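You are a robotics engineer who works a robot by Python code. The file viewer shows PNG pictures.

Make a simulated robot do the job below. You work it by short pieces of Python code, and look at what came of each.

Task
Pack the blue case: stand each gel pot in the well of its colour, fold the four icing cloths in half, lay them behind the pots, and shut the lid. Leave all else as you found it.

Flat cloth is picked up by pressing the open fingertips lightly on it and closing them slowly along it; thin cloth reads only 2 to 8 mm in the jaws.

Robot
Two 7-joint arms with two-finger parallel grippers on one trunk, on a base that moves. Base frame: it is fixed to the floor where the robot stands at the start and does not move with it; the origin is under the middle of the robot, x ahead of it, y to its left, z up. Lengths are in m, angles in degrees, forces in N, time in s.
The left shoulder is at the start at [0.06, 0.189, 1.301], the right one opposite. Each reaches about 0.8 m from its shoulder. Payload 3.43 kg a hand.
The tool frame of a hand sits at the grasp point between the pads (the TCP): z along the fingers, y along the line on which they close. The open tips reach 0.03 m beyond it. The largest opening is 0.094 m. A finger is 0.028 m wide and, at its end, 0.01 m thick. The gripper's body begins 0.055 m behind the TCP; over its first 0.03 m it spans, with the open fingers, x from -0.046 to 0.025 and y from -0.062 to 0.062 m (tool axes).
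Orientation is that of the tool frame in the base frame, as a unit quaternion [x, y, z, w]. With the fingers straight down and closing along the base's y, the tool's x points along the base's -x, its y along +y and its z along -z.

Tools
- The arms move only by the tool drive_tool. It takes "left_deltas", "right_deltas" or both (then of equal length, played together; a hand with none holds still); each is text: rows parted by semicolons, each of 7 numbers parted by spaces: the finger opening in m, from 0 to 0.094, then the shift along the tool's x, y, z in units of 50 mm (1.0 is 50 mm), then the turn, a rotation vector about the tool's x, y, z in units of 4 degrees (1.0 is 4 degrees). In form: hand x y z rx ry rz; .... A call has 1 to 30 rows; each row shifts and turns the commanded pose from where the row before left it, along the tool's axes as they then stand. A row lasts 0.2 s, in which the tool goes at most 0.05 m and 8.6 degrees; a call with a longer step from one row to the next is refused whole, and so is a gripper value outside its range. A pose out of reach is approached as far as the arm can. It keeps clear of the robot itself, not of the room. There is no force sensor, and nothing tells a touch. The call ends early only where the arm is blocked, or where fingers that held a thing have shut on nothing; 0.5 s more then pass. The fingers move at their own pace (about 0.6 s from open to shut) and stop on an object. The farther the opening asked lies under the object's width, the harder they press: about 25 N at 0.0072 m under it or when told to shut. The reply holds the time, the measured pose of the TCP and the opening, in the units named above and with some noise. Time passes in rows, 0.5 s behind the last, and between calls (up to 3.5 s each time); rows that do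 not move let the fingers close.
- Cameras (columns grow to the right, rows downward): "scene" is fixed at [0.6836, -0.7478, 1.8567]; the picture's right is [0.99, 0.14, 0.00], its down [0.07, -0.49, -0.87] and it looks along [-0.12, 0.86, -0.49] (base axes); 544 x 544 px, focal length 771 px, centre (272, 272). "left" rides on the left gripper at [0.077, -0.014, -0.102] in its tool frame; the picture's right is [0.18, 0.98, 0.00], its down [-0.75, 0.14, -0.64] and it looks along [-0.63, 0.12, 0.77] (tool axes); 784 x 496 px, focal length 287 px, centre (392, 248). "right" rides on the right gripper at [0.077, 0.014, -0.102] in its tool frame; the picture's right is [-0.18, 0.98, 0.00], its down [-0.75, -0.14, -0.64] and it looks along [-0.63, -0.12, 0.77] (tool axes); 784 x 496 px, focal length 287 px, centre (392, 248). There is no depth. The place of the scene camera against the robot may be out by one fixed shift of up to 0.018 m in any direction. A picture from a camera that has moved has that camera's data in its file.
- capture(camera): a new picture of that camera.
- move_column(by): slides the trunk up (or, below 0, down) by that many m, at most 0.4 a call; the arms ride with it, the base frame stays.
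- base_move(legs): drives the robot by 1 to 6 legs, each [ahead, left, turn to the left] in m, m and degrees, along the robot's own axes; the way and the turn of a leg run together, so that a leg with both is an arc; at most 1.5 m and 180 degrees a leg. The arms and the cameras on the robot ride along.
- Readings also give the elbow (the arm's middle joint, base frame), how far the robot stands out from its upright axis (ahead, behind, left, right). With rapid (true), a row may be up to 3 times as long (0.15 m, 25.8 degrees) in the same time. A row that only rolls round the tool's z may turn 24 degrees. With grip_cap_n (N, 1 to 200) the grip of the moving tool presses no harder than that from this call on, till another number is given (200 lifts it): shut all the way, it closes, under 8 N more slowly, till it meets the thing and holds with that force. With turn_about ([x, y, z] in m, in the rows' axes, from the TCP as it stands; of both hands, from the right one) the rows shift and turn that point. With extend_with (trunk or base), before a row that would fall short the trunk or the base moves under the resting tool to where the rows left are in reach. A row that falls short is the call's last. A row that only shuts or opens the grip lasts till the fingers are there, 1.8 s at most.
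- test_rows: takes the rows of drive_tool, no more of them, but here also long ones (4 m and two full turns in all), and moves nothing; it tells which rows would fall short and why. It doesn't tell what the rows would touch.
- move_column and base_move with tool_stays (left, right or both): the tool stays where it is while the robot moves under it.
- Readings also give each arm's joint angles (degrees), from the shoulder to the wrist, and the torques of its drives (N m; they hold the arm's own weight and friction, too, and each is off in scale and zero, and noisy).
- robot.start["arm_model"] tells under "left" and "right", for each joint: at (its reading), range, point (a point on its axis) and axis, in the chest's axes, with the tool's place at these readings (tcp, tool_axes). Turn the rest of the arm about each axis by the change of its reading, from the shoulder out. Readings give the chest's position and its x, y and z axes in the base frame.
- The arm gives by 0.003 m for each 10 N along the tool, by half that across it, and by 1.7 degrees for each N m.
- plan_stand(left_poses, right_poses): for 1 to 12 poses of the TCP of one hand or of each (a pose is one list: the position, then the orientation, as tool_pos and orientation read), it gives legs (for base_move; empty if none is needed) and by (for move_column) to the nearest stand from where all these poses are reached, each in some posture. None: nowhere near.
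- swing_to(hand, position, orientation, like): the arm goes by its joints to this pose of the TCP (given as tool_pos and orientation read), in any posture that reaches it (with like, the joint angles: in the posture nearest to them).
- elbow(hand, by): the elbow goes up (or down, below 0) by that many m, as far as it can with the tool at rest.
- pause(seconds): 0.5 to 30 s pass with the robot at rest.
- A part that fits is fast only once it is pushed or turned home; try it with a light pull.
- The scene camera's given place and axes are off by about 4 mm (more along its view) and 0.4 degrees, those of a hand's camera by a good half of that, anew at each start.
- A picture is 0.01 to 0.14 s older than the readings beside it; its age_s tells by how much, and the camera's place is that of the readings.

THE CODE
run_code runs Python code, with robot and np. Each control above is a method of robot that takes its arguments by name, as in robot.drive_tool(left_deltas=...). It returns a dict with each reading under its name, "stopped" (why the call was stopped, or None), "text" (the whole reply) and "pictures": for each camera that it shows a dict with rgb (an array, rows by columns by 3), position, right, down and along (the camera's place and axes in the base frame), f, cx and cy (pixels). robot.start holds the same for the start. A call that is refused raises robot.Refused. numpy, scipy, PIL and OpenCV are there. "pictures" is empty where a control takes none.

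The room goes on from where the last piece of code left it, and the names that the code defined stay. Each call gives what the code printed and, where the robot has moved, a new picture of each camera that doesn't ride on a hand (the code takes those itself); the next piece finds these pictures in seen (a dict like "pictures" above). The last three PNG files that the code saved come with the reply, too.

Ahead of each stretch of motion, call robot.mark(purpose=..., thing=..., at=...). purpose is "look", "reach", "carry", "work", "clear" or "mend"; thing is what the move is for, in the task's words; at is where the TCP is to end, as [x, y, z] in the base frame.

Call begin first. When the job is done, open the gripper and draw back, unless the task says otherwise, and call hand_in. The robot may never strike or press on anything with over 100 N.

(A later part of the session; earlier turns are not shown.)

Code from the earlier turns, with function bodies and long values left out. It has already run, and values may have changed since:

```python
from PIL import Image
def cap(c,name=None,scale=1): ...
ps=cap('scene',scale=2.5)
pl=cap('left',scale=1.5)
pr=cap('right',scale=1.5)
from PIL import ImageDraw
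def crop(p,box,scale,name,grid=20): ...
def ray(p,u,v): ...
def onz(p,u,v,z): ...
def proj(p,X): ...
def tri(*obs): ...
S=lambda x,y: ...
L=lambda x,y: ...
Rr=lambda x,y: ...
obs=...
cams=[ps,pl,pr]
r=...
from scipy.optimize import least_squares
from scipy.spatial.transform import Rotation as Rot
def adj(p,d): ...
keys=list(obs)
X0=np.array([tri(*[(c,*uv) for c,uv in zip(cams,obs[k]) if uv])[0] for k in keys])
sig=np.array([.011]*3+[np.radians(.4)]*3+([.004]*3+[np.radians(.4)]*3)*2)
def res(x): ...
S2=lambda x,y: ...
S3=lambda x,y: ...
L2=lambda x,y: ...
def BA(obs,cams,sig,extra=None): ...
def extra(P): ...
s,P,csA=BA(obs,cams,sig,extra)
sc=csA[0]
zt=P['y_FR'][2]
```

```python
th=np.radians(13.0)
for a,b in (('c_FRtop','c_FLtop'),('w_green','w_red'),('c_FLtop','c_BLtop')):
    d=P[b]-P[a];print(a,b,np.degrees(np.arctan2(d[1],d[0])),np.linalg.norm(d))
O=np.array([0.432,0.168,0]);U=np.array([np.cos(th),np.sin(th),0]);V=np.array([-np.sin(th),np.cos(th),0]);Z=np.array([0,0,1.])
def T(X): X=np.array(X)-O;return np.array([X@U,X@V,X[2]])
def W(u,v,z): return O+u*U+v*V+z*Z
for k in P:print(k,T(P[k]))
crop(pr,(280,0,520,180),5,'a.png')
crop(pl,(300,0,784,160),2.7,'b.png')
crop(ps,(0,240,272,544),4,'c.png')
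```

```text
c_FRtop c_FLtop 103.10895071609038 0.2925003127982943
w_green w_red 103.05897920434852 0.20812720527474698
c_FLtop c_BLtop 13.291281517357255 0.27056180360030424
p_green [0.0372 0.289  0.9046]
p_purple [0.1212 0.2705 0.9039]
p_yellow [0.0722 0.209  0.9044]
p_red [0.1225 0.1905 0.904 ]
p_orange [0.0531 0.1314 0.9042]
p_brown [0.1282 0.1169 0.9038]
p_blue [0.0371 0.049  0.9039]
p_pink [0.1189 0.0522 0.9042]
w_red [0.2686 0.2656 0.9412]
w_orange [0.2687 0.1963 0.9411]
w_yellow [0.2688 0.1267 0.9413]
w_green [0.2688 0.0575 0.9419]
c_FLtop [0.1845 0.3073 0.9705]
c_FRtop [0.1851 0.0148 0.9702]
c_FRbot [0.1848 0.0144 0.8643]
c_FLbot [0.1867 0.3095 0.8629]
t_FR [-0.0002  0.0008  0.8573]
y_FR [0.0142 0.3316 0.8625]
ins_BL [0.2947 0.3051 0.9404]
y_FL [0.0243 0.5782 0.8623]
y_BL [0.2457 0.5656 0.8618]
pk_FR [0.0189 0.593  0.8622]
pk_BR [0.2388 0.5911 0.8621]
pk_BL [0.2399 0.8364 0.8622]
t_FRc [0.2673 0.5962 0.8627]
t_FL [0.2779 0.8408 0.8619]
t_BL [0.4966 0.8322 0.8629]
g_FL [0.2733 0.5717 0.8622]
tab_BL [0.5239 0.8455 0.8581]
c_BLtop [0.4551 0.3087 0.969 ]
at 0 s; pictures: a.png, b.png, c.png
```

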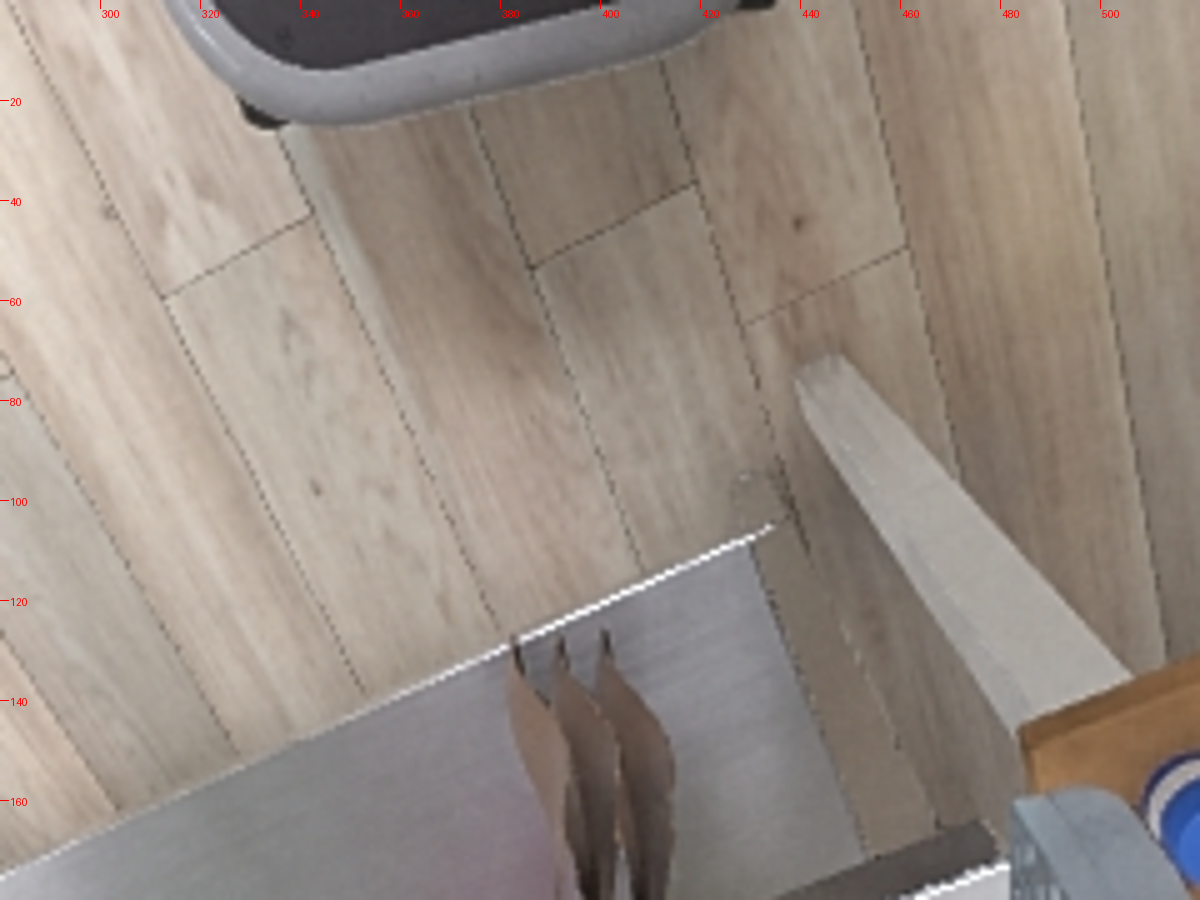

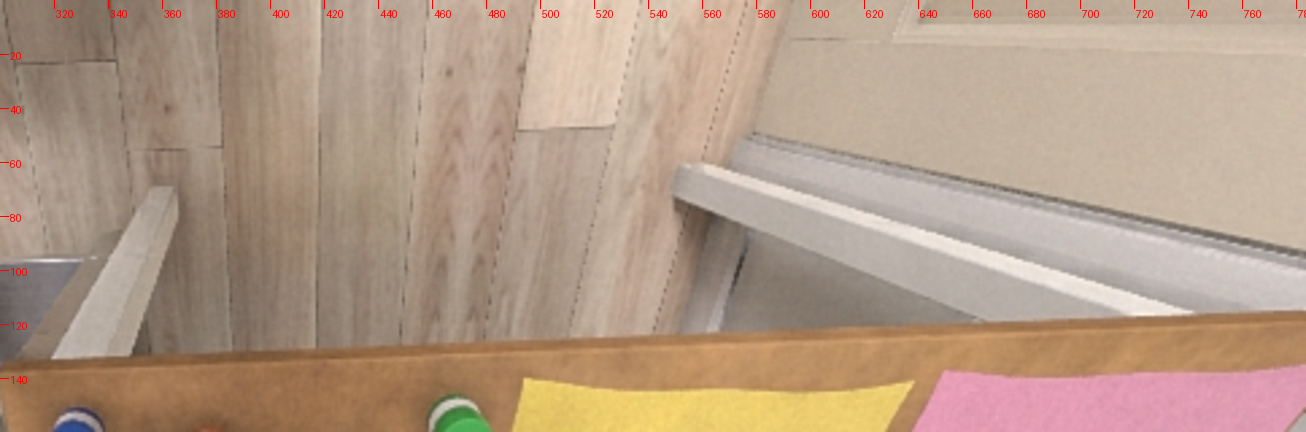

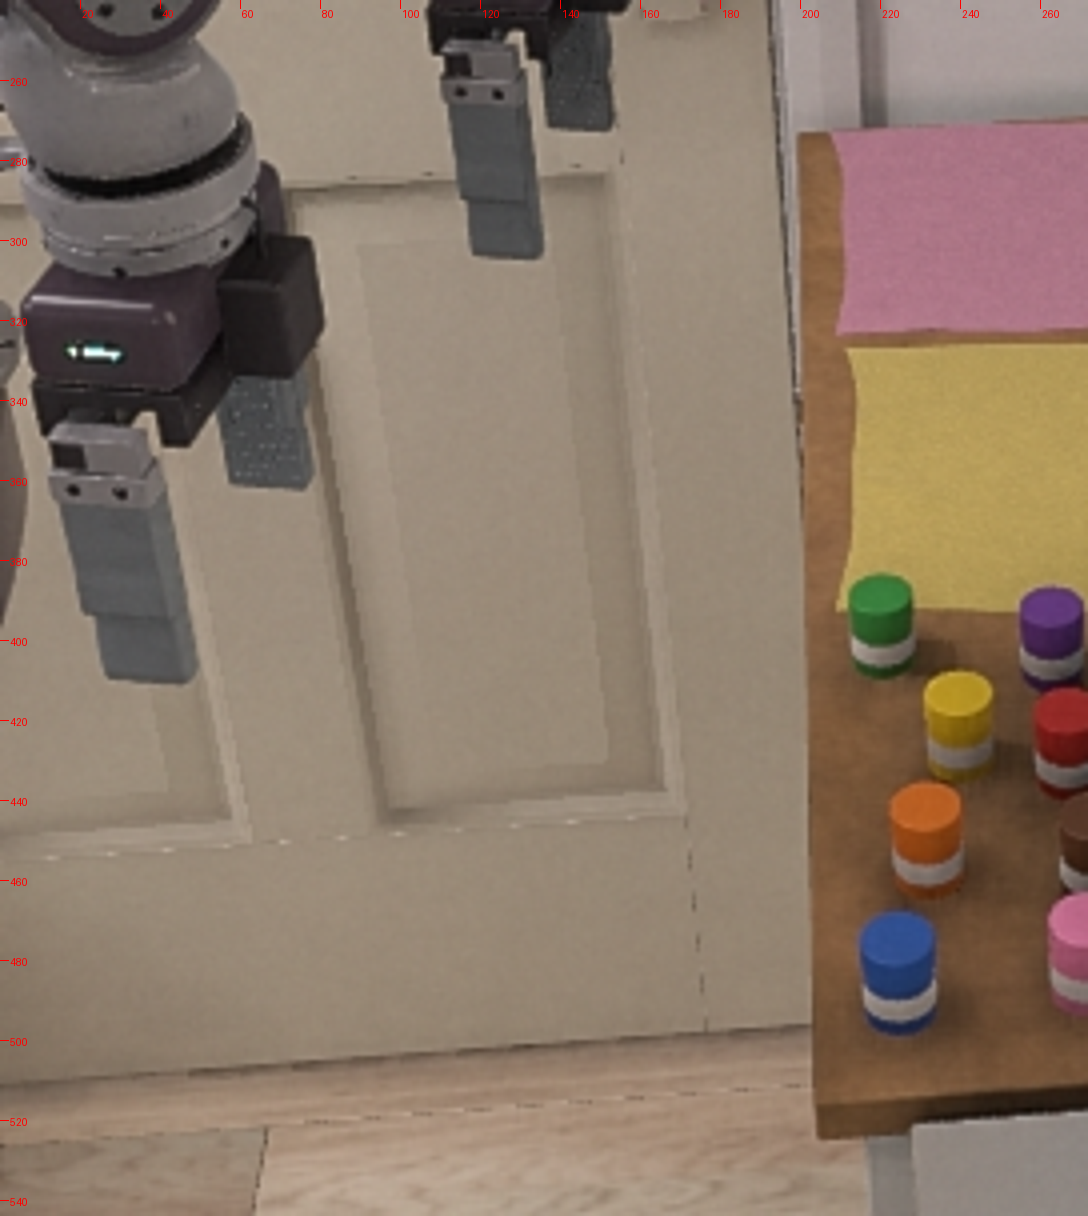

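```python
cl,cr=csA[1],csA[2]
for z in (0.1,0.2,0.3):
    print('base',z,[onz(cr,280+x/5,y/5,z) for x,y in((170,5),(330,125),(520,95),(690,45))])
print('legR',T(onz(cr,280+800/5,375/5,0)),T(onz(cr,280+840/5,357/5,0)),T(onz(cl,300+153/2.7,187/2.7,0)),T(onz(cl,300+177/2.7,187/2.7,0)))
print('legL',T(onz(cl,300+675/2.7,168/2.7,0)),T(onz(cl,300+700/2.7,163/2.7,0)),T(onz(cl,300+673/2.7,198/2.7,0)))
print('door bottom',T(onz(sc,0,240+1083/4,0)),T(onz(sc,800/4,240+1026/4,0)),T(onz(cl,300+752/2.7,132/2.7,0)),T(onz(cl,300+792/2.7,30/2.7,0)),'frame',T(onz(cl,300+732/2.7,150/2.7,0)),'skirt',T(onz(cl,300+672/2.7,325/2.7,0)))
# wall corner line in scene & left
def on_plane(p,u,v,n,X):
    o,d=ray(p,u,v);return o+d*((X-o)@n)/(d@n)
print('corner',T(tri((sc,396,255),(cl,*L2(750,850)))[0]))
o1,d1=ray(sc,396,255);o2,d2=ray(sc,416,10)
for vv in (0.88,0.9,0.92,0.95): print(vv,T(on_plane(sc,396,255,V,W(0,vv,0))),T(on_plane(sc,416,10,V,W(0,vv,0))),T(on_plane(cl,*L2(850,960),V,W(0,vv,0))))
print('robot',T([0,0,0]))
# lid
Hh=W(0.455,0.16,0.972)
for n,uv,vv in (('topL',S3(336,56),0.309),('topR',S3(604,433),0.0148),('botR',S3(371,1043),0.0148),('botL',S3(166,598),0.309),('topRback',S3(621,433),0.0148)):
    print(n,T(on_plane(sc,*uv,V,W(0,vv,0))))
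for uv in (S3(440,140),S3(432,180),S3(487,254),S3(503,213),S3(514,208)):
    for vv in (0.132,0.162,0.192): print(uv,vv,T(on_plane(sc,*uv,V,W(0,vv,0))))
```

```text
base 0.1 [array([ 0.1396, -0.2161,  0.1   ]), array([ 0.2208, -0.1285,  0.1   ]), array([0.2291, 0.0057, 0.1   ]), array([0.2243, 0.125 , 0.1   ])]
base 0.2 [array([ 0.1449, -0.1963,  0.2   ]), array([ 0.2197, -0.1155,  0.2   ]), array([0.2273, 0.0081, 0.2   ]), array([0.2229, 0.118 , 0.2   ])]
base 0.3 [array([ 0.1501, -0.1764,  0.3   ]), array([ 0.2186, -0.1026,  0.3   ]), array([0.2255, 0.0105, 0.3   ]), array([0.2214, 0.1111, 0.3   ])]
legR [0.025 0.022 0.   ] [0.0259 0.0561 0.    ] [0.0165 0.0163 0.    ] [0.0179 0.0521 0.    ]
legL [0.0215 0.7891 0.    ] [0.0166 0.8239 0.    ] [0.0601 0.7981 0.    ]
door bottom [-0.6838  0.8967  0.    ] [-0.0476  0.895   0.    ] [-0.0187  0.8862  0.    ] [-0.1317  0.8974  0.    ] frame [0.0021 0.8652 0.    ] skirt [0.2441 0.8531 0.    ]
corner [0.5317 0.8739 0.8526]
0.88 [0.5349 0.88   0.864 ] [0.5365 0.88   1.51  ] [0.5359 0.88   0.9253]
0.9 [0.5403 0.9    0.8531] [0.5419 0.9    1.5061] [0.5554 0.9    0.9133]
0.92 [0.5457 0.92   0.8422] [0.5474 0.92   1.5023] [0.5749 0.92   0.9013]
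0.95 [0.5539 0.95   0.8257] [0.5556 0.95   1.4965] [0.6042 0.95   0.8833]
robot [-0.4587 -0.0665  0.    ]
topL [0.5048 0.309  1.2377]
topR [0.5054 0.0148 1.2373]
botR [0.4569 0.0148 0.9712]
botL [0.4577 0.309  0.9709]
topRback [0.5113 0.0148 1.2369]
(487.77777777777777, 241.11111111111111) 0.132 [0.4815 0.132  1.2902]
(487.77777777777777, 241.11111111111111) 0.162 [0.4938 0.162  1.2743]
(487.77777777777777, 241.11111111111111) 0.192 [0.5061 0.192  1.2583]
(486.0, 250.0) 0.132 [0.4807 0.132  1.274 ]
(486.0, 250.0) 0.162 [0.4929 0.162  1.2576]
(486.0, 250.0) 0.192 [0.5052 0.192  1.2412]
(498.22222222222223, 266.44444444444446) 0.132 [0.5055 0.132  1.2419]
(498.22222222222223, 266.44444444444446) 0.162 [0.5185 0.162  1.2246]
(498.22222222222223, 266.44444444444446) 0.192 [0.5315 0.192  1.2074]
(501.77777777777777, 257.3333333333333) 0.132 [0.5092 0.132  1.2588]
(501.77777777777777, 257.3333333333333) 0.162 [0.5223 0.162  1.242 ]
(501.77777777777777, 257.3333333333333) 0.192 [0.5353 0.192  1.2252]
(504.22222222222223, 256.22222222222223) 0.132 [0.513  0.132  1.2607]
(504.22222222222223, 256.22222222222223) 0.162 [0.5262 0.162  1.2439]
(504.22222222222223, 256.22222222222223) 0.192 [0.5394 0.192  1.2271]
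at 0 s; pictures: none, as the robot has not moved
```

```python
AM=robot.start['arm_model']
def fk(hand,q,pts=False):
    m=AM[hand];R=np.eye(3);t=np.zeros(3);out=[]
    for i in range(7):
        a=np.array(m['axis'][i]);p=np.array(m['point'][i]);a=a/np.linalg.norm(a)
        out.append(R@p+t)
        Ri=Rot.from_rotvec(a*np.radians(q[i]-m['at'][i])).as_matrix()
        t=R@(p-Ri@p)+t;R=R@Ri
    X=R@np.array(m['tcp'])+t;A=R@np.array(m['tool_axes']).T
    return (X,A,out) if pts else (X,A)
def ik(hand,X,A,q0=None):
    m=AM[hand];lo,hi=np.array(m['range']).T
    q0=np.clip(np.array(m['at'] if q0 is None else q0,float),lo+1.01,hi-1.01)
    def f(q):
        x,a=fk(hand,q);return np.r_[(x-X)*1000,Rot.from_matrix(a@A.T).as_rotvec()*300,(q-q0)*0.003]
    s=least_squares(f,q0,bounds=(lo+1,hi-1));return s.x,np.linalg.norm(s.fun[:3]),np.linalg.norm(s.fun[3:6])/300*57.3
R0=np.array([[-1,0,0],[0,1,0],[0,0,-1.]])
def Rz(d):return Rot.from_euler('z',d,degrees=True).as_matrix()
def Ry(d):return Rot.from_euler('y',d,degrees=True).as_matrix()
def Rx(d):return Rot.from_euler('x',d,degrees=True).as_matrix()
for dz in (-0.42,-0.38,-0.3,-0.22):
    print(dz,[(r,round(ik('right',np.array([0.06+r,-0.189,dz]),R0)[1],1)) for r in (0.12,0.16,0.2,0.25,0.5,0.52,0.54,0.56,0.58)])
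for n,p_,uv in (('blue',sc,(S(150,940),S(265,940))),('orange',sc,(S(195,735),S(304,735))),('yellow',sc,(S(246,565),S(351,565)))):
    print(n,np.linalg.norm(onz(p_,*uv[0],0.904)-onz(p_,*uv[1],0.904)))
print('well',np.linalg.norm(onz(sc,*S(902,600),.941)-onz(sc,*S(1015,598),.941)),np.linalg.norm(onz(sc,*S(881,600),.941)-onz(sc,*S(1037,598),.941)))
print('pot',np.linalg.norm(onz(cl,*L(461,341),.904)-onz(cl,*L(580,341),.904)),'well',np.linalg.norm(onz(cl,*L(499,971),.941)-onz(cl,*L(597,971),.941)))
```

```text
-0.42 [(0.12, np.float64(0.0)), (0.16, np.float64(0.0)), (0.2, np.float64(0.0)), (0.25, np.float64(0.0)), (0.5, np.float64(0.0)), (0.52, np.float64(0.0)), (0.54, np.float64(0.0)), (0.56, np.float64(6.5)), (0.58, np.float64(18.3))]
-0.38 [(0.12, np.float64(0.0)), (0.16, np.float64(0.0)), (0.2, np.float64(0.0)), (0.25, np.float64(0.0)), (0.5, np.float64(0.0)), (0.52, np.float64(0.0)), (0.54, np.float64(0.0)), (0.56, np.float64(1.7)), (0.58, np.float64(12.1))]
-0.3 [(0.12, np.float64(0.0)), (0.16, np.float64(0.0)), (0.2, np.float64(0.0)), (0.25, np.float64(0.0)), (0.5, np.float64(0.0)), (0.52, np.float64(0.0)), (0.54, np.float64(0.0)), (0.56, np.float64(1.0)), (0.58, np.float64(9.4))]
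-0.22 [(0.12, np.float64(0.0)), (0.16, np.float64(0.0)), (0.2, np.float64(0.0)), (0.25, np.float64(0.0)), (0.5, np.float64(0.0)), (0.52, np.float64(0.0)), (0.54, np.float64(0.6)), (0.56, np.float64(7.6)), (0.58, np.float64(14.8))]
blue 0.03304845749654605
orange 0.03308894796193036
yellow 0.033433900166264824
well 0.03419819723780066 0.047176697922816806
pot 0.03345763330976389 well 0.03377411775795683
at 0 s; pictures: none, as the robot has not moved
```

```python
last={'r':robot.start}
def base_to(u,v,hd=13.0,**kw):
    x,y,h=last['r']['robot x, y, heading']
    d=W(u,v,0)-np.array([x,y,0]);t=hd-h
    d=Rz(-h-t/2)@d/np.sinc(np.radians(t/2)/np.pi)
    r=robot.base_move(legs=[[float(d[0]),float(d[1]),float(t)]],**kw);last['r']=r
    x,y,h=r['robot x, y, heading'];print('base',T([x,y,0])[:2],h,r['stopped'])
    return r
robot.mark(purpose='reach',thing='gel pots',at=[float(a) for a in W(0.034,0.354,1.27)])
r=base_to(-0.25,0.33)
print(r['text'])
ps1=cap('scene',scale=2);pl1=cap('left',scale=1.5);pr1=cap('right',scale=1.5)
```

```text
base [-0.2495  0.3204] 12.6 None
time_s: 3.1
left_tool_pos: [0.3535, 0.7909, 1.2514]
left_orientation: [-0.109, 0.994, -0.003, -0.002]
left_finger_gap: 0.094
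left_joint angles: [24.9, 0.9, 5.6, 125.7, 0.1, 48.2, -25.2]
left_joint torques: [0.08, -6.35, -6.0, -4.21, -0.02, 0.06, 0.02]
left_elbow: [0.176, 0.654, 1.6128]
right_tool_pos: [0.3876, 0.51, 1.2716]
right_orientation: [-0.112, 0.994, 0.002, -0.004]
right_finger_gap: 0.094
right_joint angles: [-43.2, 3.6, 5.8, 117.1, 0.7, 53.5, 42.6]
right_joint torques: [0.29, -8.13, -6.52, -4.51, 0.03, 0.08, -0.04]
right_elbow: [0.255, 0.3099, 1.6102]
trunk travel left (down, up): [-0.873, 0.117]
robot x, y, heading: [0.1168, 0.4241, 12.6]
stands out: [0.36, 0.24, 0.37, 0.28]
chest position: [0.1164, 0.4246, 1.3006]
chest axes: [[0.9756, 0.2197, -0.0008], [-0.2197, 0.9756, -0.0015], [0.0004, 0.0017, 1.0]]
at 3 s; pictures: scene, scene.png, left.png, right.png
```

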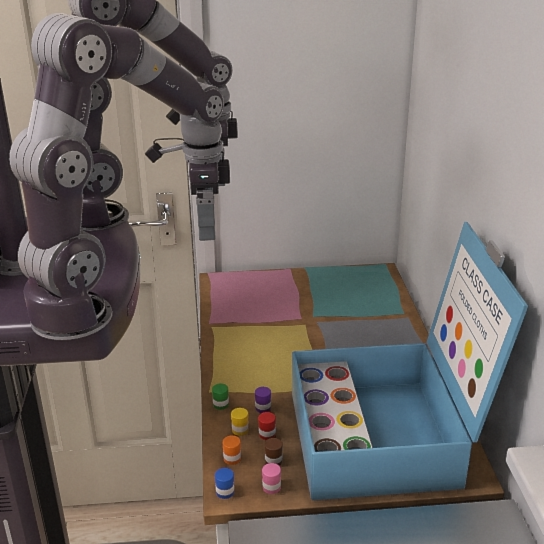

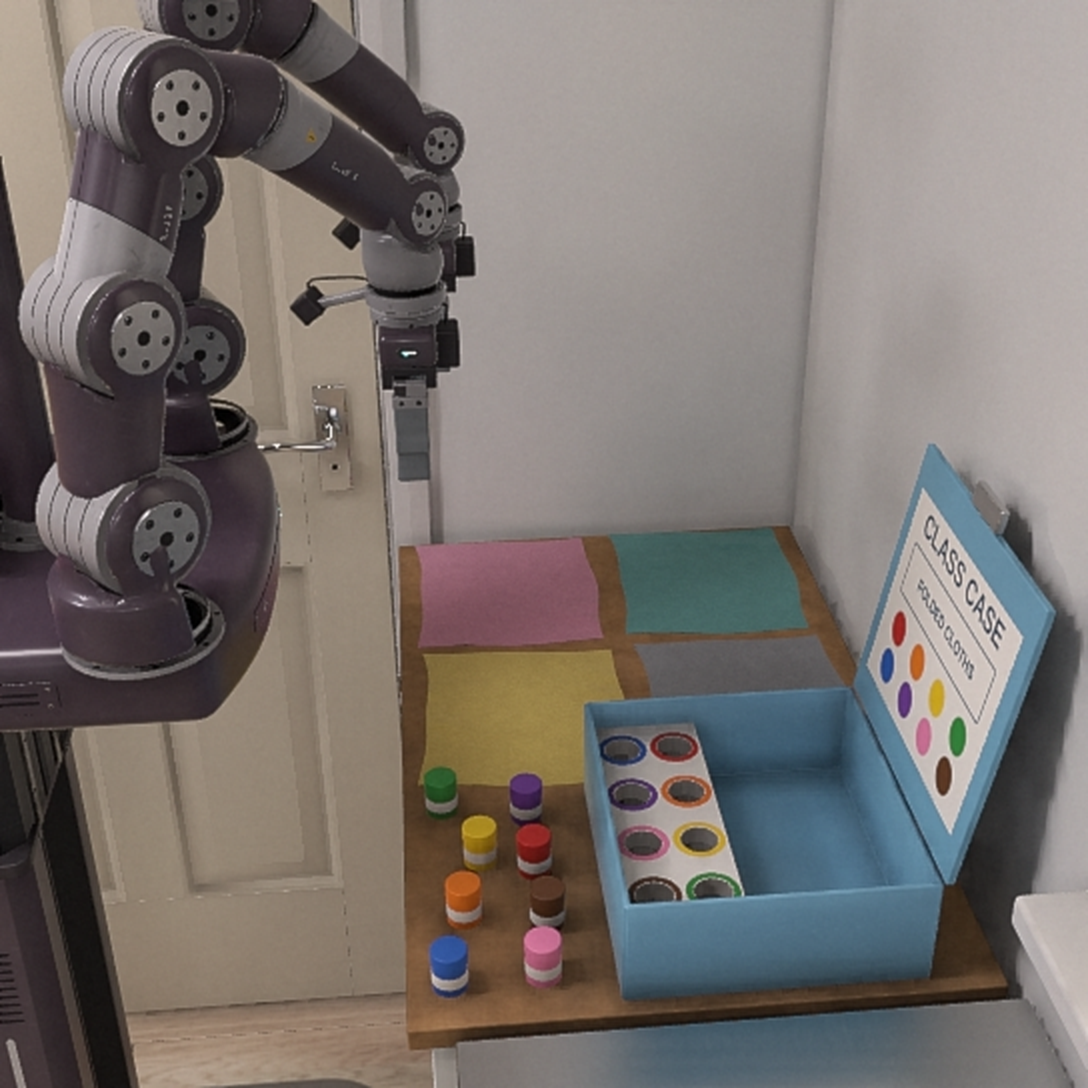

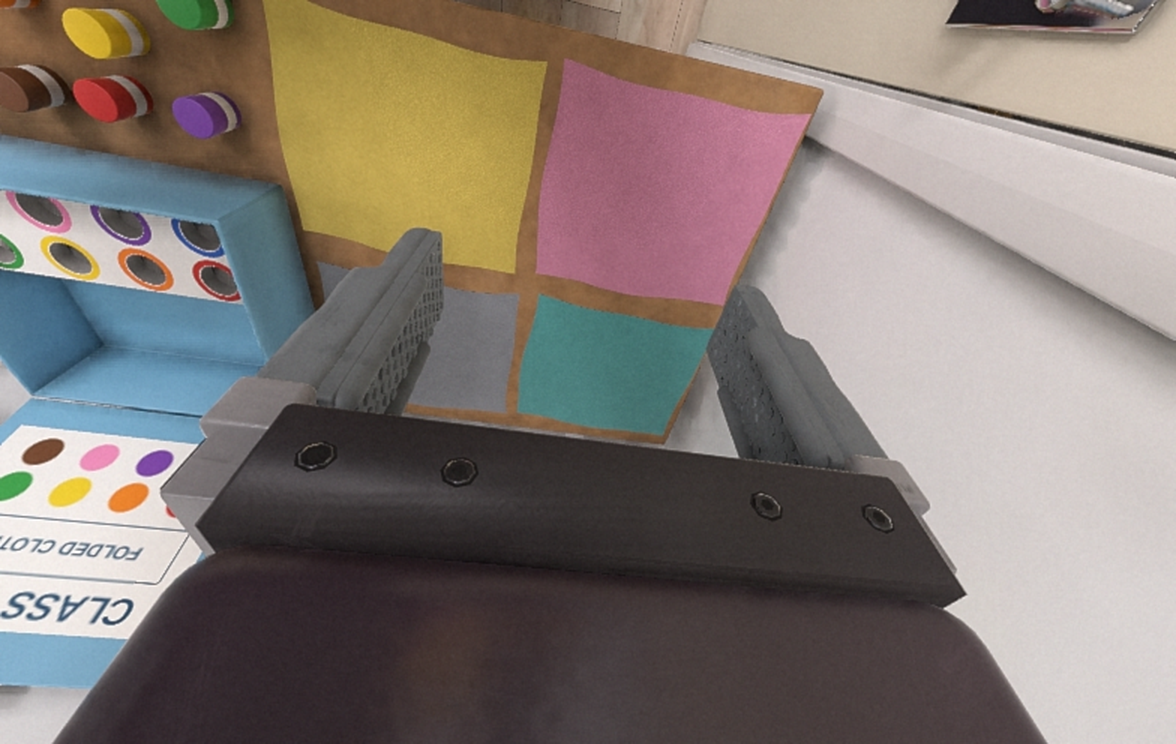

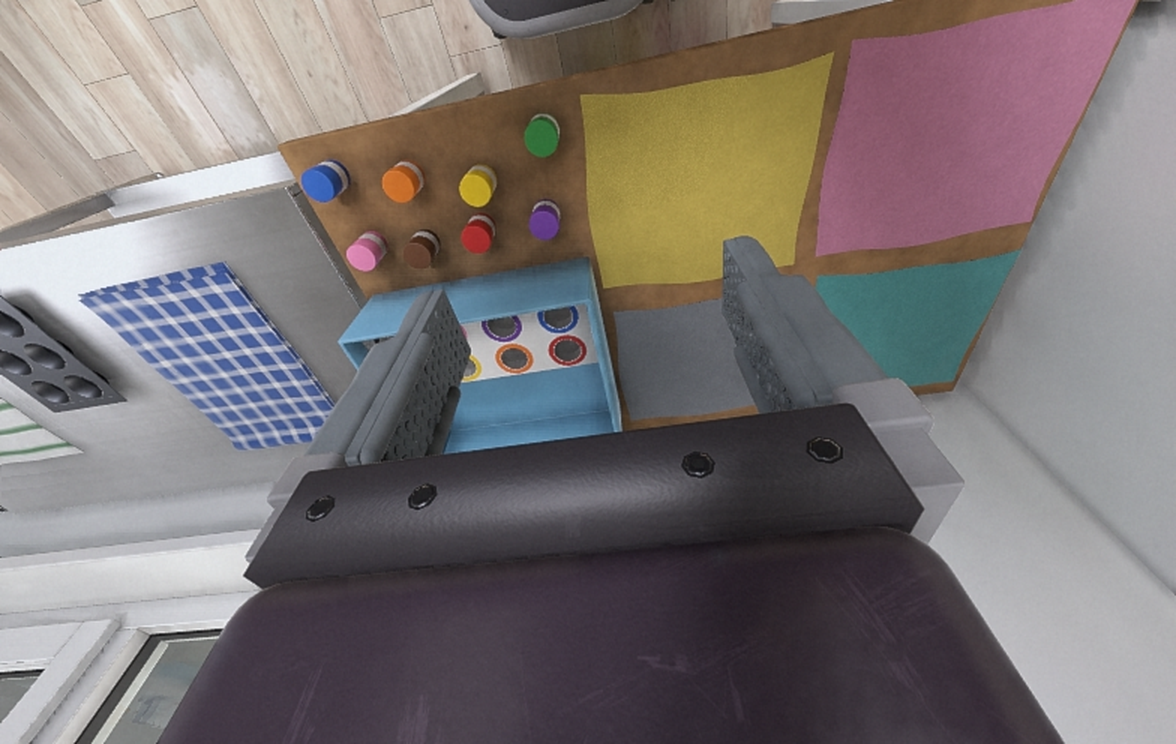

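```python
import cv2
from scipy.ndimage import map_coordinates, gaussian_filter1d
cols=['green','purple','yellow','red','orange','brown','blue','pink']
for n,uv in dict(blue=S(728,331),purple=S(759,463),pink=S(790,609),brown=S(826,765)).items(): P['w_'+n]=onz(sc,*uv,0.9412)
def projN(p,X):
    d=np.atleast_2d(X)-p['position'];z=d@p['along']
    return np.c_[p['cx']+p['f']*(d@p['right'])/z,p['cy']+p['f']*(d@p['down'])/z]
def onzN(p,uv,z):
    d=p['along']+np.outer((uv[:,0]-p['cx'])/p['f'],p['right'])+np.outer((uv[:,1]-p['cy'])/p['f'],p['down'])
    return p['position']+d*((z-p['position'][2])/d[:,2])[:,None]
def samp(p,uv):
    im=p['rgb'].astype(float)
    return np.stack([map_coordinates(im[...,c],[uv[...,1]-.5,uv[...,0]-.5],order=1,mode='nearest') for c in range(3)],-1)
def circ_edges(p,C,r,srch=3.0,n=60,kind='pot'):
    a=np.linspace(0,2*np.pi,n,endpoint=False);e=np.c_[np.cos(a),np.sin(a),0*a]
    uv=projN(p,C+r*e);tg=projN(p,C+r*e+1e-4*np.c_[-e[:,1],e[:,0],0*a])-uv
    nr=np.c_[tg[:,1],-tg[:,0]];nr/=np.linalg.norm(nr,axis=1)[:,None]
    nr*=np.sign(((uv-projN(p,C))*nr).sum(1))[:,None]
    s=np.arange(-srch-1.5,srch+1.51,.25)
    pr_=samp(p,uv[:,None]+nr[:,None]*s[None,:,None])
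    if kind=='well':
        g=gaussian_filter1d(pr_.min(-1),2,axis=1,order=1)*4
    else:
        g=np.linalg.norm(gaussian_filter1d(pr_,2,axis=1,order=1),axis=-1)*4
    g2=g.copy();g2[:,np.abs(s)>srch]=-1e9
    out=[]
    for i in range(n):
        j=g2[i].argmax()
        if abs(s[j])>=srch-.01 or g[i,j]<10: continue
        den=g[i,j-1]-2*g[i,j]+g[i,j+1];o=0.5*(g[i,j-1]-g[i,j+1])/den if den<0 else 0
        q=uv[i]+nr[i]*(s[j]+o*.25)
        if not(2<q[0]<p['rgb'].shape[1]-2 and 2<q[1]<p['rgb'].shape[0]-2): continue
        if kind=='well':
            oc=samp(p,q+nr[i]*2)
            if oc.max()-oc.min()>28 or oc.min()<120: continue
        out.append(q)
    return np.array(out).reshape(-1,2)
def fitc(p,C,r,kind,freer=False,srch=4):
    C=C.copy()
    for sr in (srch,max(2.,srch/2),1.5):
        e=circ_edges(p,C,r,sr,kind=kind)
        if len(e)<14: return None
        X=onzN(p,e,C[2])[:,:2]
        f=lambda x:np.r_[(np.linalg.norm(X-x[:2],axis=1)-x[2]),(x[2]-r)*(0.1 if freer else 30)]*1000
        s=least_squares(f,[C[0],C[1],r],loss='cauchy',f_scale=.5);C[:2]=s.x[:2];rr=s.x[2]
    ok=np.abs(s.fun[:-1])<1.2
    return C,rr,e[ok]
def overlay(p,items,box,scale,name):
    im=Image.fromarray(p['rgb'].astype('uint8')).crop(box);im=im.resize((int(im.width*scale),int(im.height*scale)),Image.BICUBIC)
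    d=ImageDraw.Draw(im)
    for pts,c in items:
        for u,v in pts:
            x,y=(u-box[0])*scale,(v-box[1])*scale;d.ellipse([x-1.2,y-1.2,x+1.2,y+1.2],fill=c)
    im.save(name);return im
def ring(C,r,n=60):
    a=np.linspace(0,2*np.pi,n,endpoint=False);return C+r*np.c_[np.cos(a),np.sin(a),0*a]
cl1=adj(pl1,s.x[6:12]*[1,1,1,0,0,0]);cr1=adj(pr1,np.r_[s.x[12:15],Rz(12.7)@s.x[15:18]]);cl1=adj(pl1,np.r_[s.x[6:9],Rz(12.7)@s.x[9:12]])
sx0=s.x.copy()
views=[('scene',ps,sc),('left',pl,cl),('right',pr,cr),('left',pl1,cl1),('right',pr1,cr1)]
E=[]
for nm,raw,c in views:
    e={}
    for k in P:
        if k[:2] in('p_','w_'):
            f=fitc(c,P[k],0.0165 if k[0]=='p' else 0.0236,'pot' if k[0]=='p' else 'well',True)
            if f and len(f[2])>=24: e[k]=f[2];print(nm,k,(T(f[0])-T(P[k]))[:2]*1000,round(f[1]*1000,2),len(f[2]))
    E.append(e)
overlay(pr1,[(v,(0,255,255)) for v in E[4].values()],(180,60,430,270),5,'a.png')
overlay(pl1,[(v,(0,255,255)) for v in E[3].values()],(0,0,250,220),5,'b.png')
overlay(ps,[(v,(0,255,255)) for v in E[0].values()],(190,340,400,510),6,'c.png')
```

```text
scene p_green [ 0.0293 -0.6637] 16.02 55
scene p_purple [ 0.4218 -0.0939] 16.0 55
scene p_yellow [-0.4673 -0.5073] 16.52 58
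scene p_red [0.0552 0.8607] 16.3 60
scene p_orange [-0.29   -0.3082] 16.36 60
scene p_brown [-0.179  0.611] 16.34 36
scene p_blue [-0.1814  0.0808] 16.33 56
scene p_pink [ 0.228  -0.0268] 16.33 60
Traceback (most recent call last):
  File "code11", line 66, in <module>
    f=fitc(c,P[k],0.0165 if k[0]=='p' else 0.0236,'pot' if k[0]=='p' else 'well',True)
  File "code11", line 42, in fitc
    e=circ_edges(p,C,r,sr,kind=kind)
  File "code11", line 35, in circ_edges
    oc=samp(p,q+nr[i]*2)
  File "code11", line 14, in samp
    return np.stack([map_coordinates(im[...,c],[uv[...,1]-.5,uv[...,0]-.5],order=1,mode='nearest') for c in range(3)],-1)
                     ~~~~~~~~~~~~~~~^^^^^^^^^^^^^^^^^^^^^^^^^^^^^^^^^^^^^^^^^^^^^^^^^^^^^^^^^^^^^^
RuntimeError: input and output rank must be > 0
at 3 s; pictures: none, as the robot has not moved
```

```python
def samp(p,uv):
    im=p['rgb'].astype(float);uv=np.asarray(uv);sh=uv.shape[:-1];uv=uv.reshape(-1,2)
    return np.stack([map_coordinates(im[...,c],[uv[:,1]-.5,uv[:,0]-.5],order=1,mode='nearest') for c in range(3)],-1).reshape(sh+(3,))
E=[]
for nm,raw,c in views:
    e={}
    for k in P:
        if k[:2] in('p_','w_'):
            f=fitc(c,P[k],0.0163 if k[0]=='p' else 0.0236,'pot' if k[0]=='p' else 'well',True)
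            if f and len(f[2])>=24: e[k]=f[2];print(nm,k,(T(f[0])-T(P[k]))[:2]*1000,round(f[1]*1000,2),len(f[2]))
    E.append(e)
overlay(pr1,[(v,(0,255,255)) for v in E[4].values()],(180,60,430,270),5,'a.png')
overlay(pl1,[(v,(0,255,255)) for v in E[3].values()],(0,0,250,220),5,'b.png')
overlay(ps,[(v,(0,255,255)) for v in E[0].values()],(190,340,400,510),6,'c.png')
```

```text
scene p_green [ 0.0255 -0.6586] 16.02 55
scene p_purple [ 0.4195 -0.095 ] 16.0 55
scene p_yellow [-0.4678 -0.5038] 16.52 58
scene p_red [0.0518 0.8592] 16.3 60
scene p_orange [-0.2888 -0.3069] 16.36 60
scene p_brown [-0.1848  0.6104] 16.35 37
scene p_blue [-0.1643  0.0882] 16.33 57
scene p_pink [ 0.2307 -0.0277] 16.33 60
scene w_red [-0.0338  0.1977] 23.86 54
scene w_orange [-0.0698 -0.0982] 23.87 54
scene w_yellow [-0.153  -0.0007] 24.0 52
scene w_green [-0.3272 -0.853 ] 23.77 30
scene w_blue [-1.2513  0.4931] 24.54 24
scene w_purple [-0.6824 -0.2984] 23.79 33
scene w_pink [0.0223 0.1913] 23.84 33
scene w_brown [-0.569  -0.4174] 23.51 24
left p_green [0.5018 0.1956] 16.24 55
left p_purple [1.4518 0.4103] 16.34 59
left p_yellow [ 0.6158 -0.1735] 16.55 59
left p_red [1.8622 0.0548] 16.4 60
left p_orange [ 0.8042 -0.4193] 16.41 60
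left p_brown [ 1.3395 -0.4919] 16.03 27
left p_blue [ 0.8874 -0.8198] 16.29 57
left p_pink [ 1.091  -0.6904] 16.46 57
left w_red [0.9572 0.3306] 23.69 46
left w_orange [1.1363 0.0115] 23.96 47
left w_yellow [0.9076 0.1097] 23.91 45
left w_green [ 0.4813 -0.248 ] 23.78 39
left w_blue [0.8326 0.5897] 23.71 25
left w_brown [ 0.629  -0.9315] 23.72 27
right p_green [0.769  0.2759] 16.23 57
right p_purple [1.4568 0.3926] 16.34 56
right p_yellow [0.7897 0.0634] 16.44 58
right p_red [1.9528 0.4804] 16.45 57
right p_orange [0.8751 0.3657] 16.32 60
right p_brown [1.5182 0.5009] 16.4 35
right p_blue [0.7736 0.2487] 16.33 52
right w_red [ 0.6233 -0.2024] 23.66 44
right w_orange [ 0.5096 -0.1397] 23.89 41
left p_green [2.8671 0.2149] 16.13 30
left p_purple [ 3.3766 -0.5768] 16.31 59
left p_yellow [ 2.7272 -0.9166] 16.29 59
left p_red [ 3.8587 -0.9493] 16.39 58
left p_brown [ 3.6029 -2.8441] 17.07 25
left w_red [4.046  0.4372] 23.84 37
left w_orange [ 4.1999 -0.2657] 24.06 55
left w_yellow [ 4.1169 -0.5628] 24.03 52
left w_purple [ 3.1511 -0.5483] 24.11 35
left w_pink [ 3.8301 -0.7297] 24.19 35
right p_green [1.7585 5.268 ] 17.26 57
right p_purple [2.742  3.5901] 16.23 54
right p_yellow [2.2876 3.6028] 16.35 56
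right p_red [2.8036 3.8511] 16.33 56
right p_orange [2.2574 3.6336] 16.17 56
right p_brown [2.8755 3.8336] 16.11 45
right p_blue [2.0987 3.6254] 16.12 52
right p_pink [2.2247 3.7391] 16.26 59
right w_red [2.3156 4.0552] 23.7 46
right w_orange [2.1769 3.8248] 23.82 49
right w_blue [1.8687 4.365 ] 24.08 28
right w_purple [1.4908 3.6792] 23.83 31
at 3 s; pictures: a.png, b.png, c.png
```

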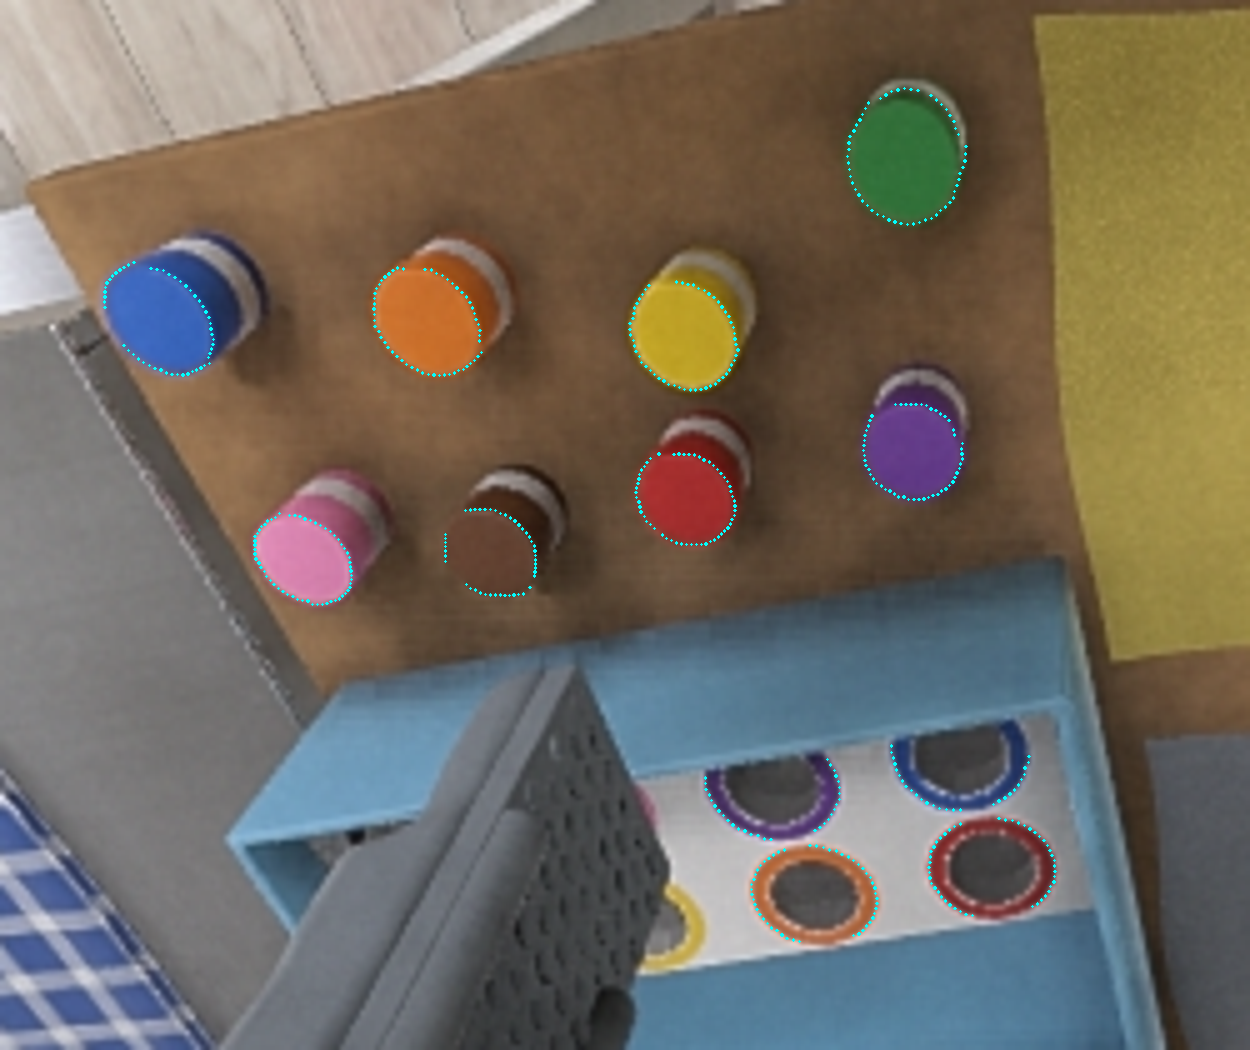

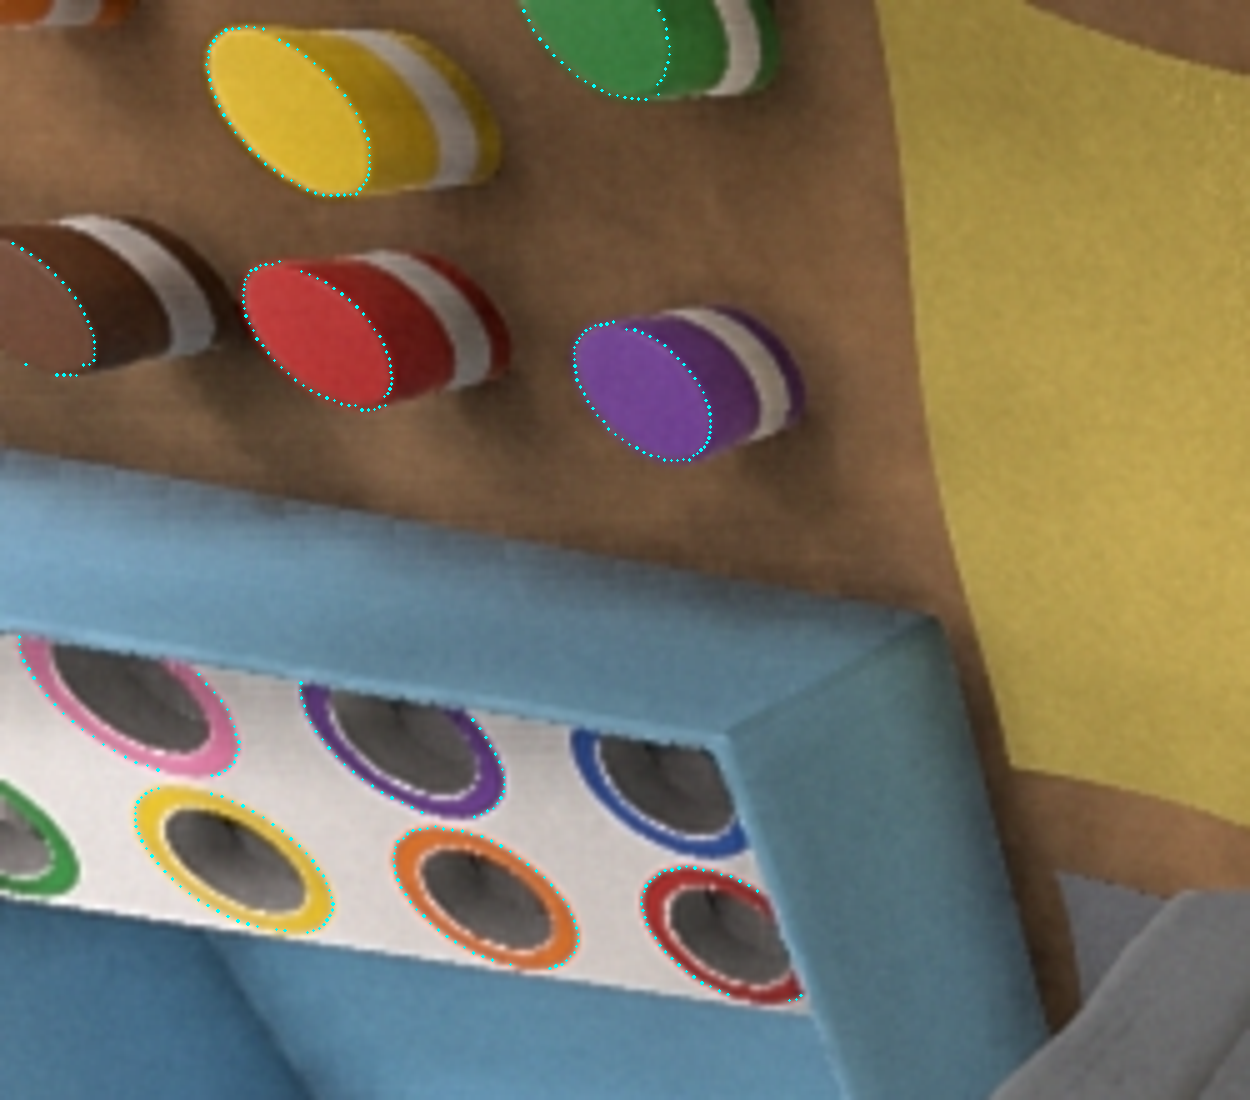

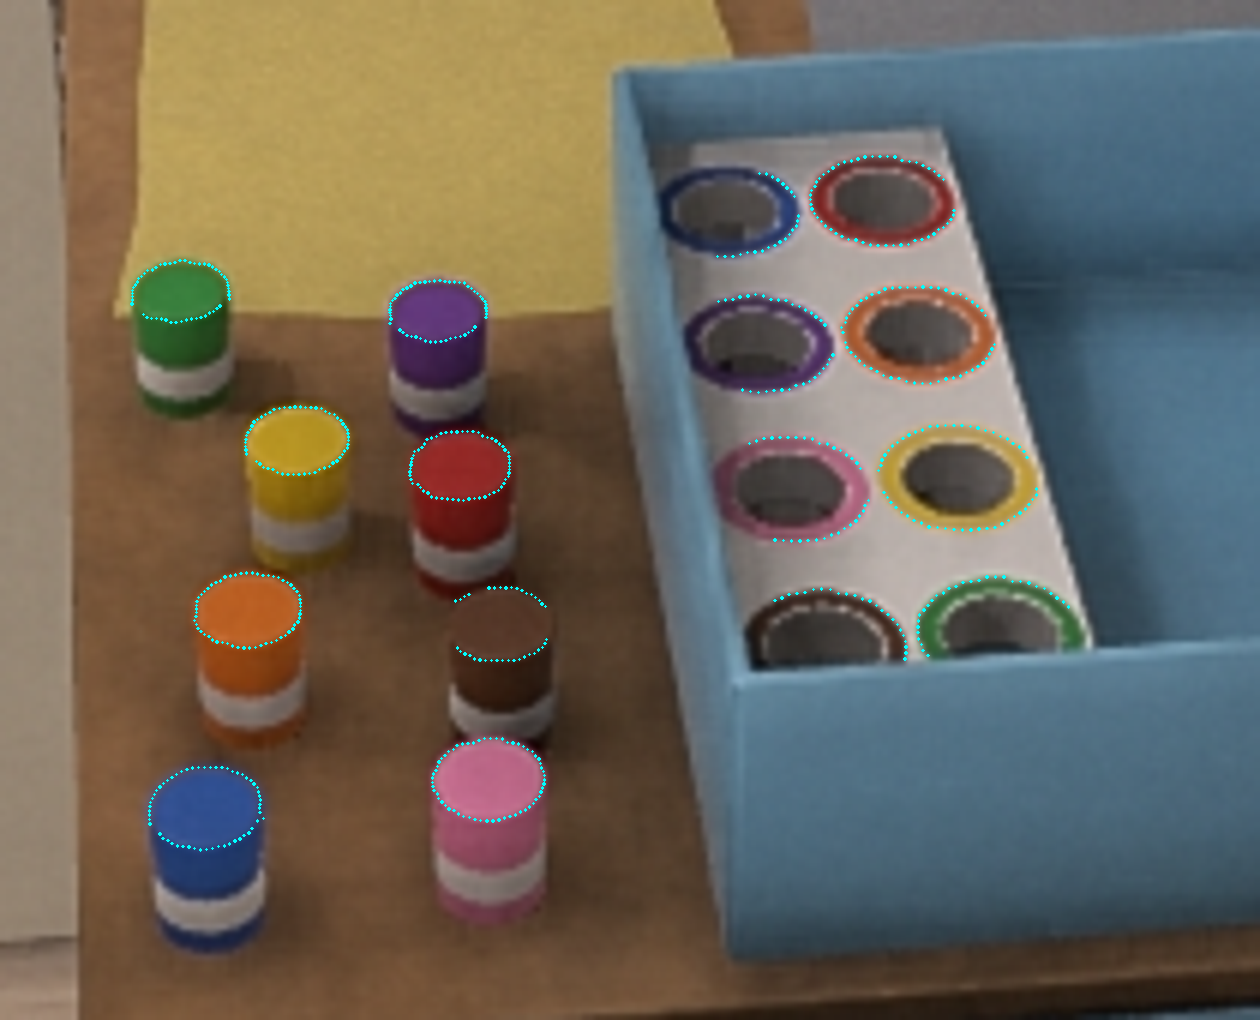

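```python
def camR(p): 
    M=np.c_[p['right'],p['down'],p['along']];u,_,vt=np.linalg.svd(M);return u@vt
for hand,pp in (('left',((robot.start,pl),(last['r'],pl1))),('right',((robot.start,pr),(last['r'],pr1)))):
    for r_,p_ in pp:
        Rt=Rot.from_quat(r_[hand+'_orientation']).as_matrix();X=np.array(r_[hand+'_tool_pos'])
        print(hand,Rt.T@(p_['position']-X),(Rt.T@camR(p_)).T.ravel())
# joint fit of circles
def adjc(p,d):
    # d in the camera's own axes
    Rc=camR(p);return adj(p,np.r_[Rc@d[:3],Rc@d[3:6]])
E[4].pop('p_green',None);E[3].pop('p_brown',None);E[1].pop('p_brown',None)
VIEWS=[(nm,raw,e) for (nm,raw,c),e in zip(views,E)]
wgrid={'green':(1,0),'yellow':(1,1),'orange':(1,2),'red':(1,3),'brown':(0,0),'pink':(0,1),'purple':(0,2),'blue':(0,3)}
def unpack(x):
    G={}
    for i,c in enumerate(cols): G['p_'+c]=np.array([x[2*i],x[2*i+1],x[16]])
    a=x[20];u=np.array([np.cos(a),np.sin(a),0]);v=np.array([-u[1],u[0],0])
    for c,(i,j) in wgrid.items(): G['w_'+c]=np.array([x[17],x[18],x[19]])+u*(i-1)*x[21]+v*j*x[22]
    return G
xg=np.r_[np.array([P['p_'+c][:2] for c in cols]).ravel(),0.904,P['w_green'],th,0.0515,0.0694,0.0163,0.0238]
def jointfit(VIEWS,xg):
    n=len(VIEWS);mi={'scene':0,'left':1,'right':2}
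    sm=np.r_[[.011]*3,[np.radians(.3)]*3,([.003]*3+[np.radians(.25)]*3)*2];sv=np.r_[[.0015]*3,[np.radians(.15)]*3]
    def cams_(x): return [adjc(raw,x[25+6*mi[nm]:31+6*mi[nm]]+x[43+6*i:49+6*i]) for i,(nm,raw,e) in enumerate(VIEWS)]
    def f(x):
        G=unpack(x);r=[x[25:43]/sm,x[43:]/np.tile(sv,n)]
        for c,(nm,raw,e) in zip(cams_(x),VIEWS):
            for k,uv in e.items():
                X=onzN(c,uv,G[k][2]);d=(np.linalg.norm(X-G[k],axis=1)-(x[23] if k[0]=='p' else x[24]))/(0.5*np.linalg.norm(G[k]-c['position'])/c['f'])
                r.append(np.sign(d)*np.sqrt(np.log1p(d*d))*0.5)
        return np.concatenate(r)
    s_=least_squares(f,np.r_[xg,np.zeros(18+6*n)],x_scale=1e-3)
    return s_.x,unpack(s_.x),cams_(s_.x)
xj,G,cj=jointfit(VIEWS,xg)
for k in G: print(k,T(G[k]))
print(np.degrees(xj[20]),xj[21:25]);print(xj[25:].reshape(-1,6)*[1000,1000,1000,57.3,57.3,57.3])
```

```text
left [ 0.0768 -0.015  -0.1014] [ 0.1863  0.9825  0.0013 -0.7527  0.1436 -0.6426 -0.6315  0.1188  0.7662]
left [ 0.0767 -0.0151 -0.1019] [ 0.1858  0.9826  0.0009 -0.7542  0.1432 -0.6408 -0.6298  0.1183  0.7677]
right [ 0.0781  0.014  -0.102 ] [-0.1833  0.9831 -0.0007 -0.7525 -0.1408 -0.6434 -0.6326 -0.1174  0.7655]
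right [ 0.0779  0.0143 -0.1022] [-0.1818  0.9833  0.     -0.7536 -0.1393 -0.6424 -0.6317 -0.1168  0.7664]
p_green [0.0389 0.2916 0.903 ]
p_purple [0.1235 0.2727 0.903 ]
p_yellow [0.0739 0.2109 0.903 ]
p_red [0.125  0.1926 0.903 ]
p_orange [0.0546 0.1329 0.903 ]
p_brown [0.1304 0.1186 0.903 ]
p_blue [0.0384 0.0502 0.903 ]
p_pink [0.1209 0.0533 0.903 ]
w_green [0.2714 0.0587 0.9397]
w_yellow [0.2714 0.1285 0.9397]
w_orange [0.2714 0.1983 0.9397]
w_red [0.2715 0.2682 0.9397]
w_brown [0.2195 0.0587 0.9397]
w_pink [0.2196 0.1285 0.9397]
w_purple [0.2196 0.1984 0.9397]
w_blue [0.2197 0.2682 0.9397]
12.96413729459862 [0.0518 0.0698 0.0164 0.024 ]
[[ 1.4181 -6.9072 -2.5009  0.1732 -0.0879  0.502 ]
 [ 1.6612 -0.0849  1.1833 -0.0678  0.3687  0.0163]
 [-1.7257 -0.0496 -0.6159 -0.1891 -0.2291  0.0023]
 [ 0.0264 -0.1284 -0.0465  0.0433 -0.022   0.1255]
 [ 0.3597  0.1692 -0.1086 -0.0198  0.0809 -0.0373]
 [-0.0236  0.0258  0.3133 -0.0624  0.0024 -0.0074]
 [ 0.0556 -0.19    0.4044 -0.0046  0.0518  0.0432]
 [-0.4079 -0.038  -0.4672 -0.0057 -0.0848  0.0082]]
at 3 s; pictures: none, as the robot has not moved
```

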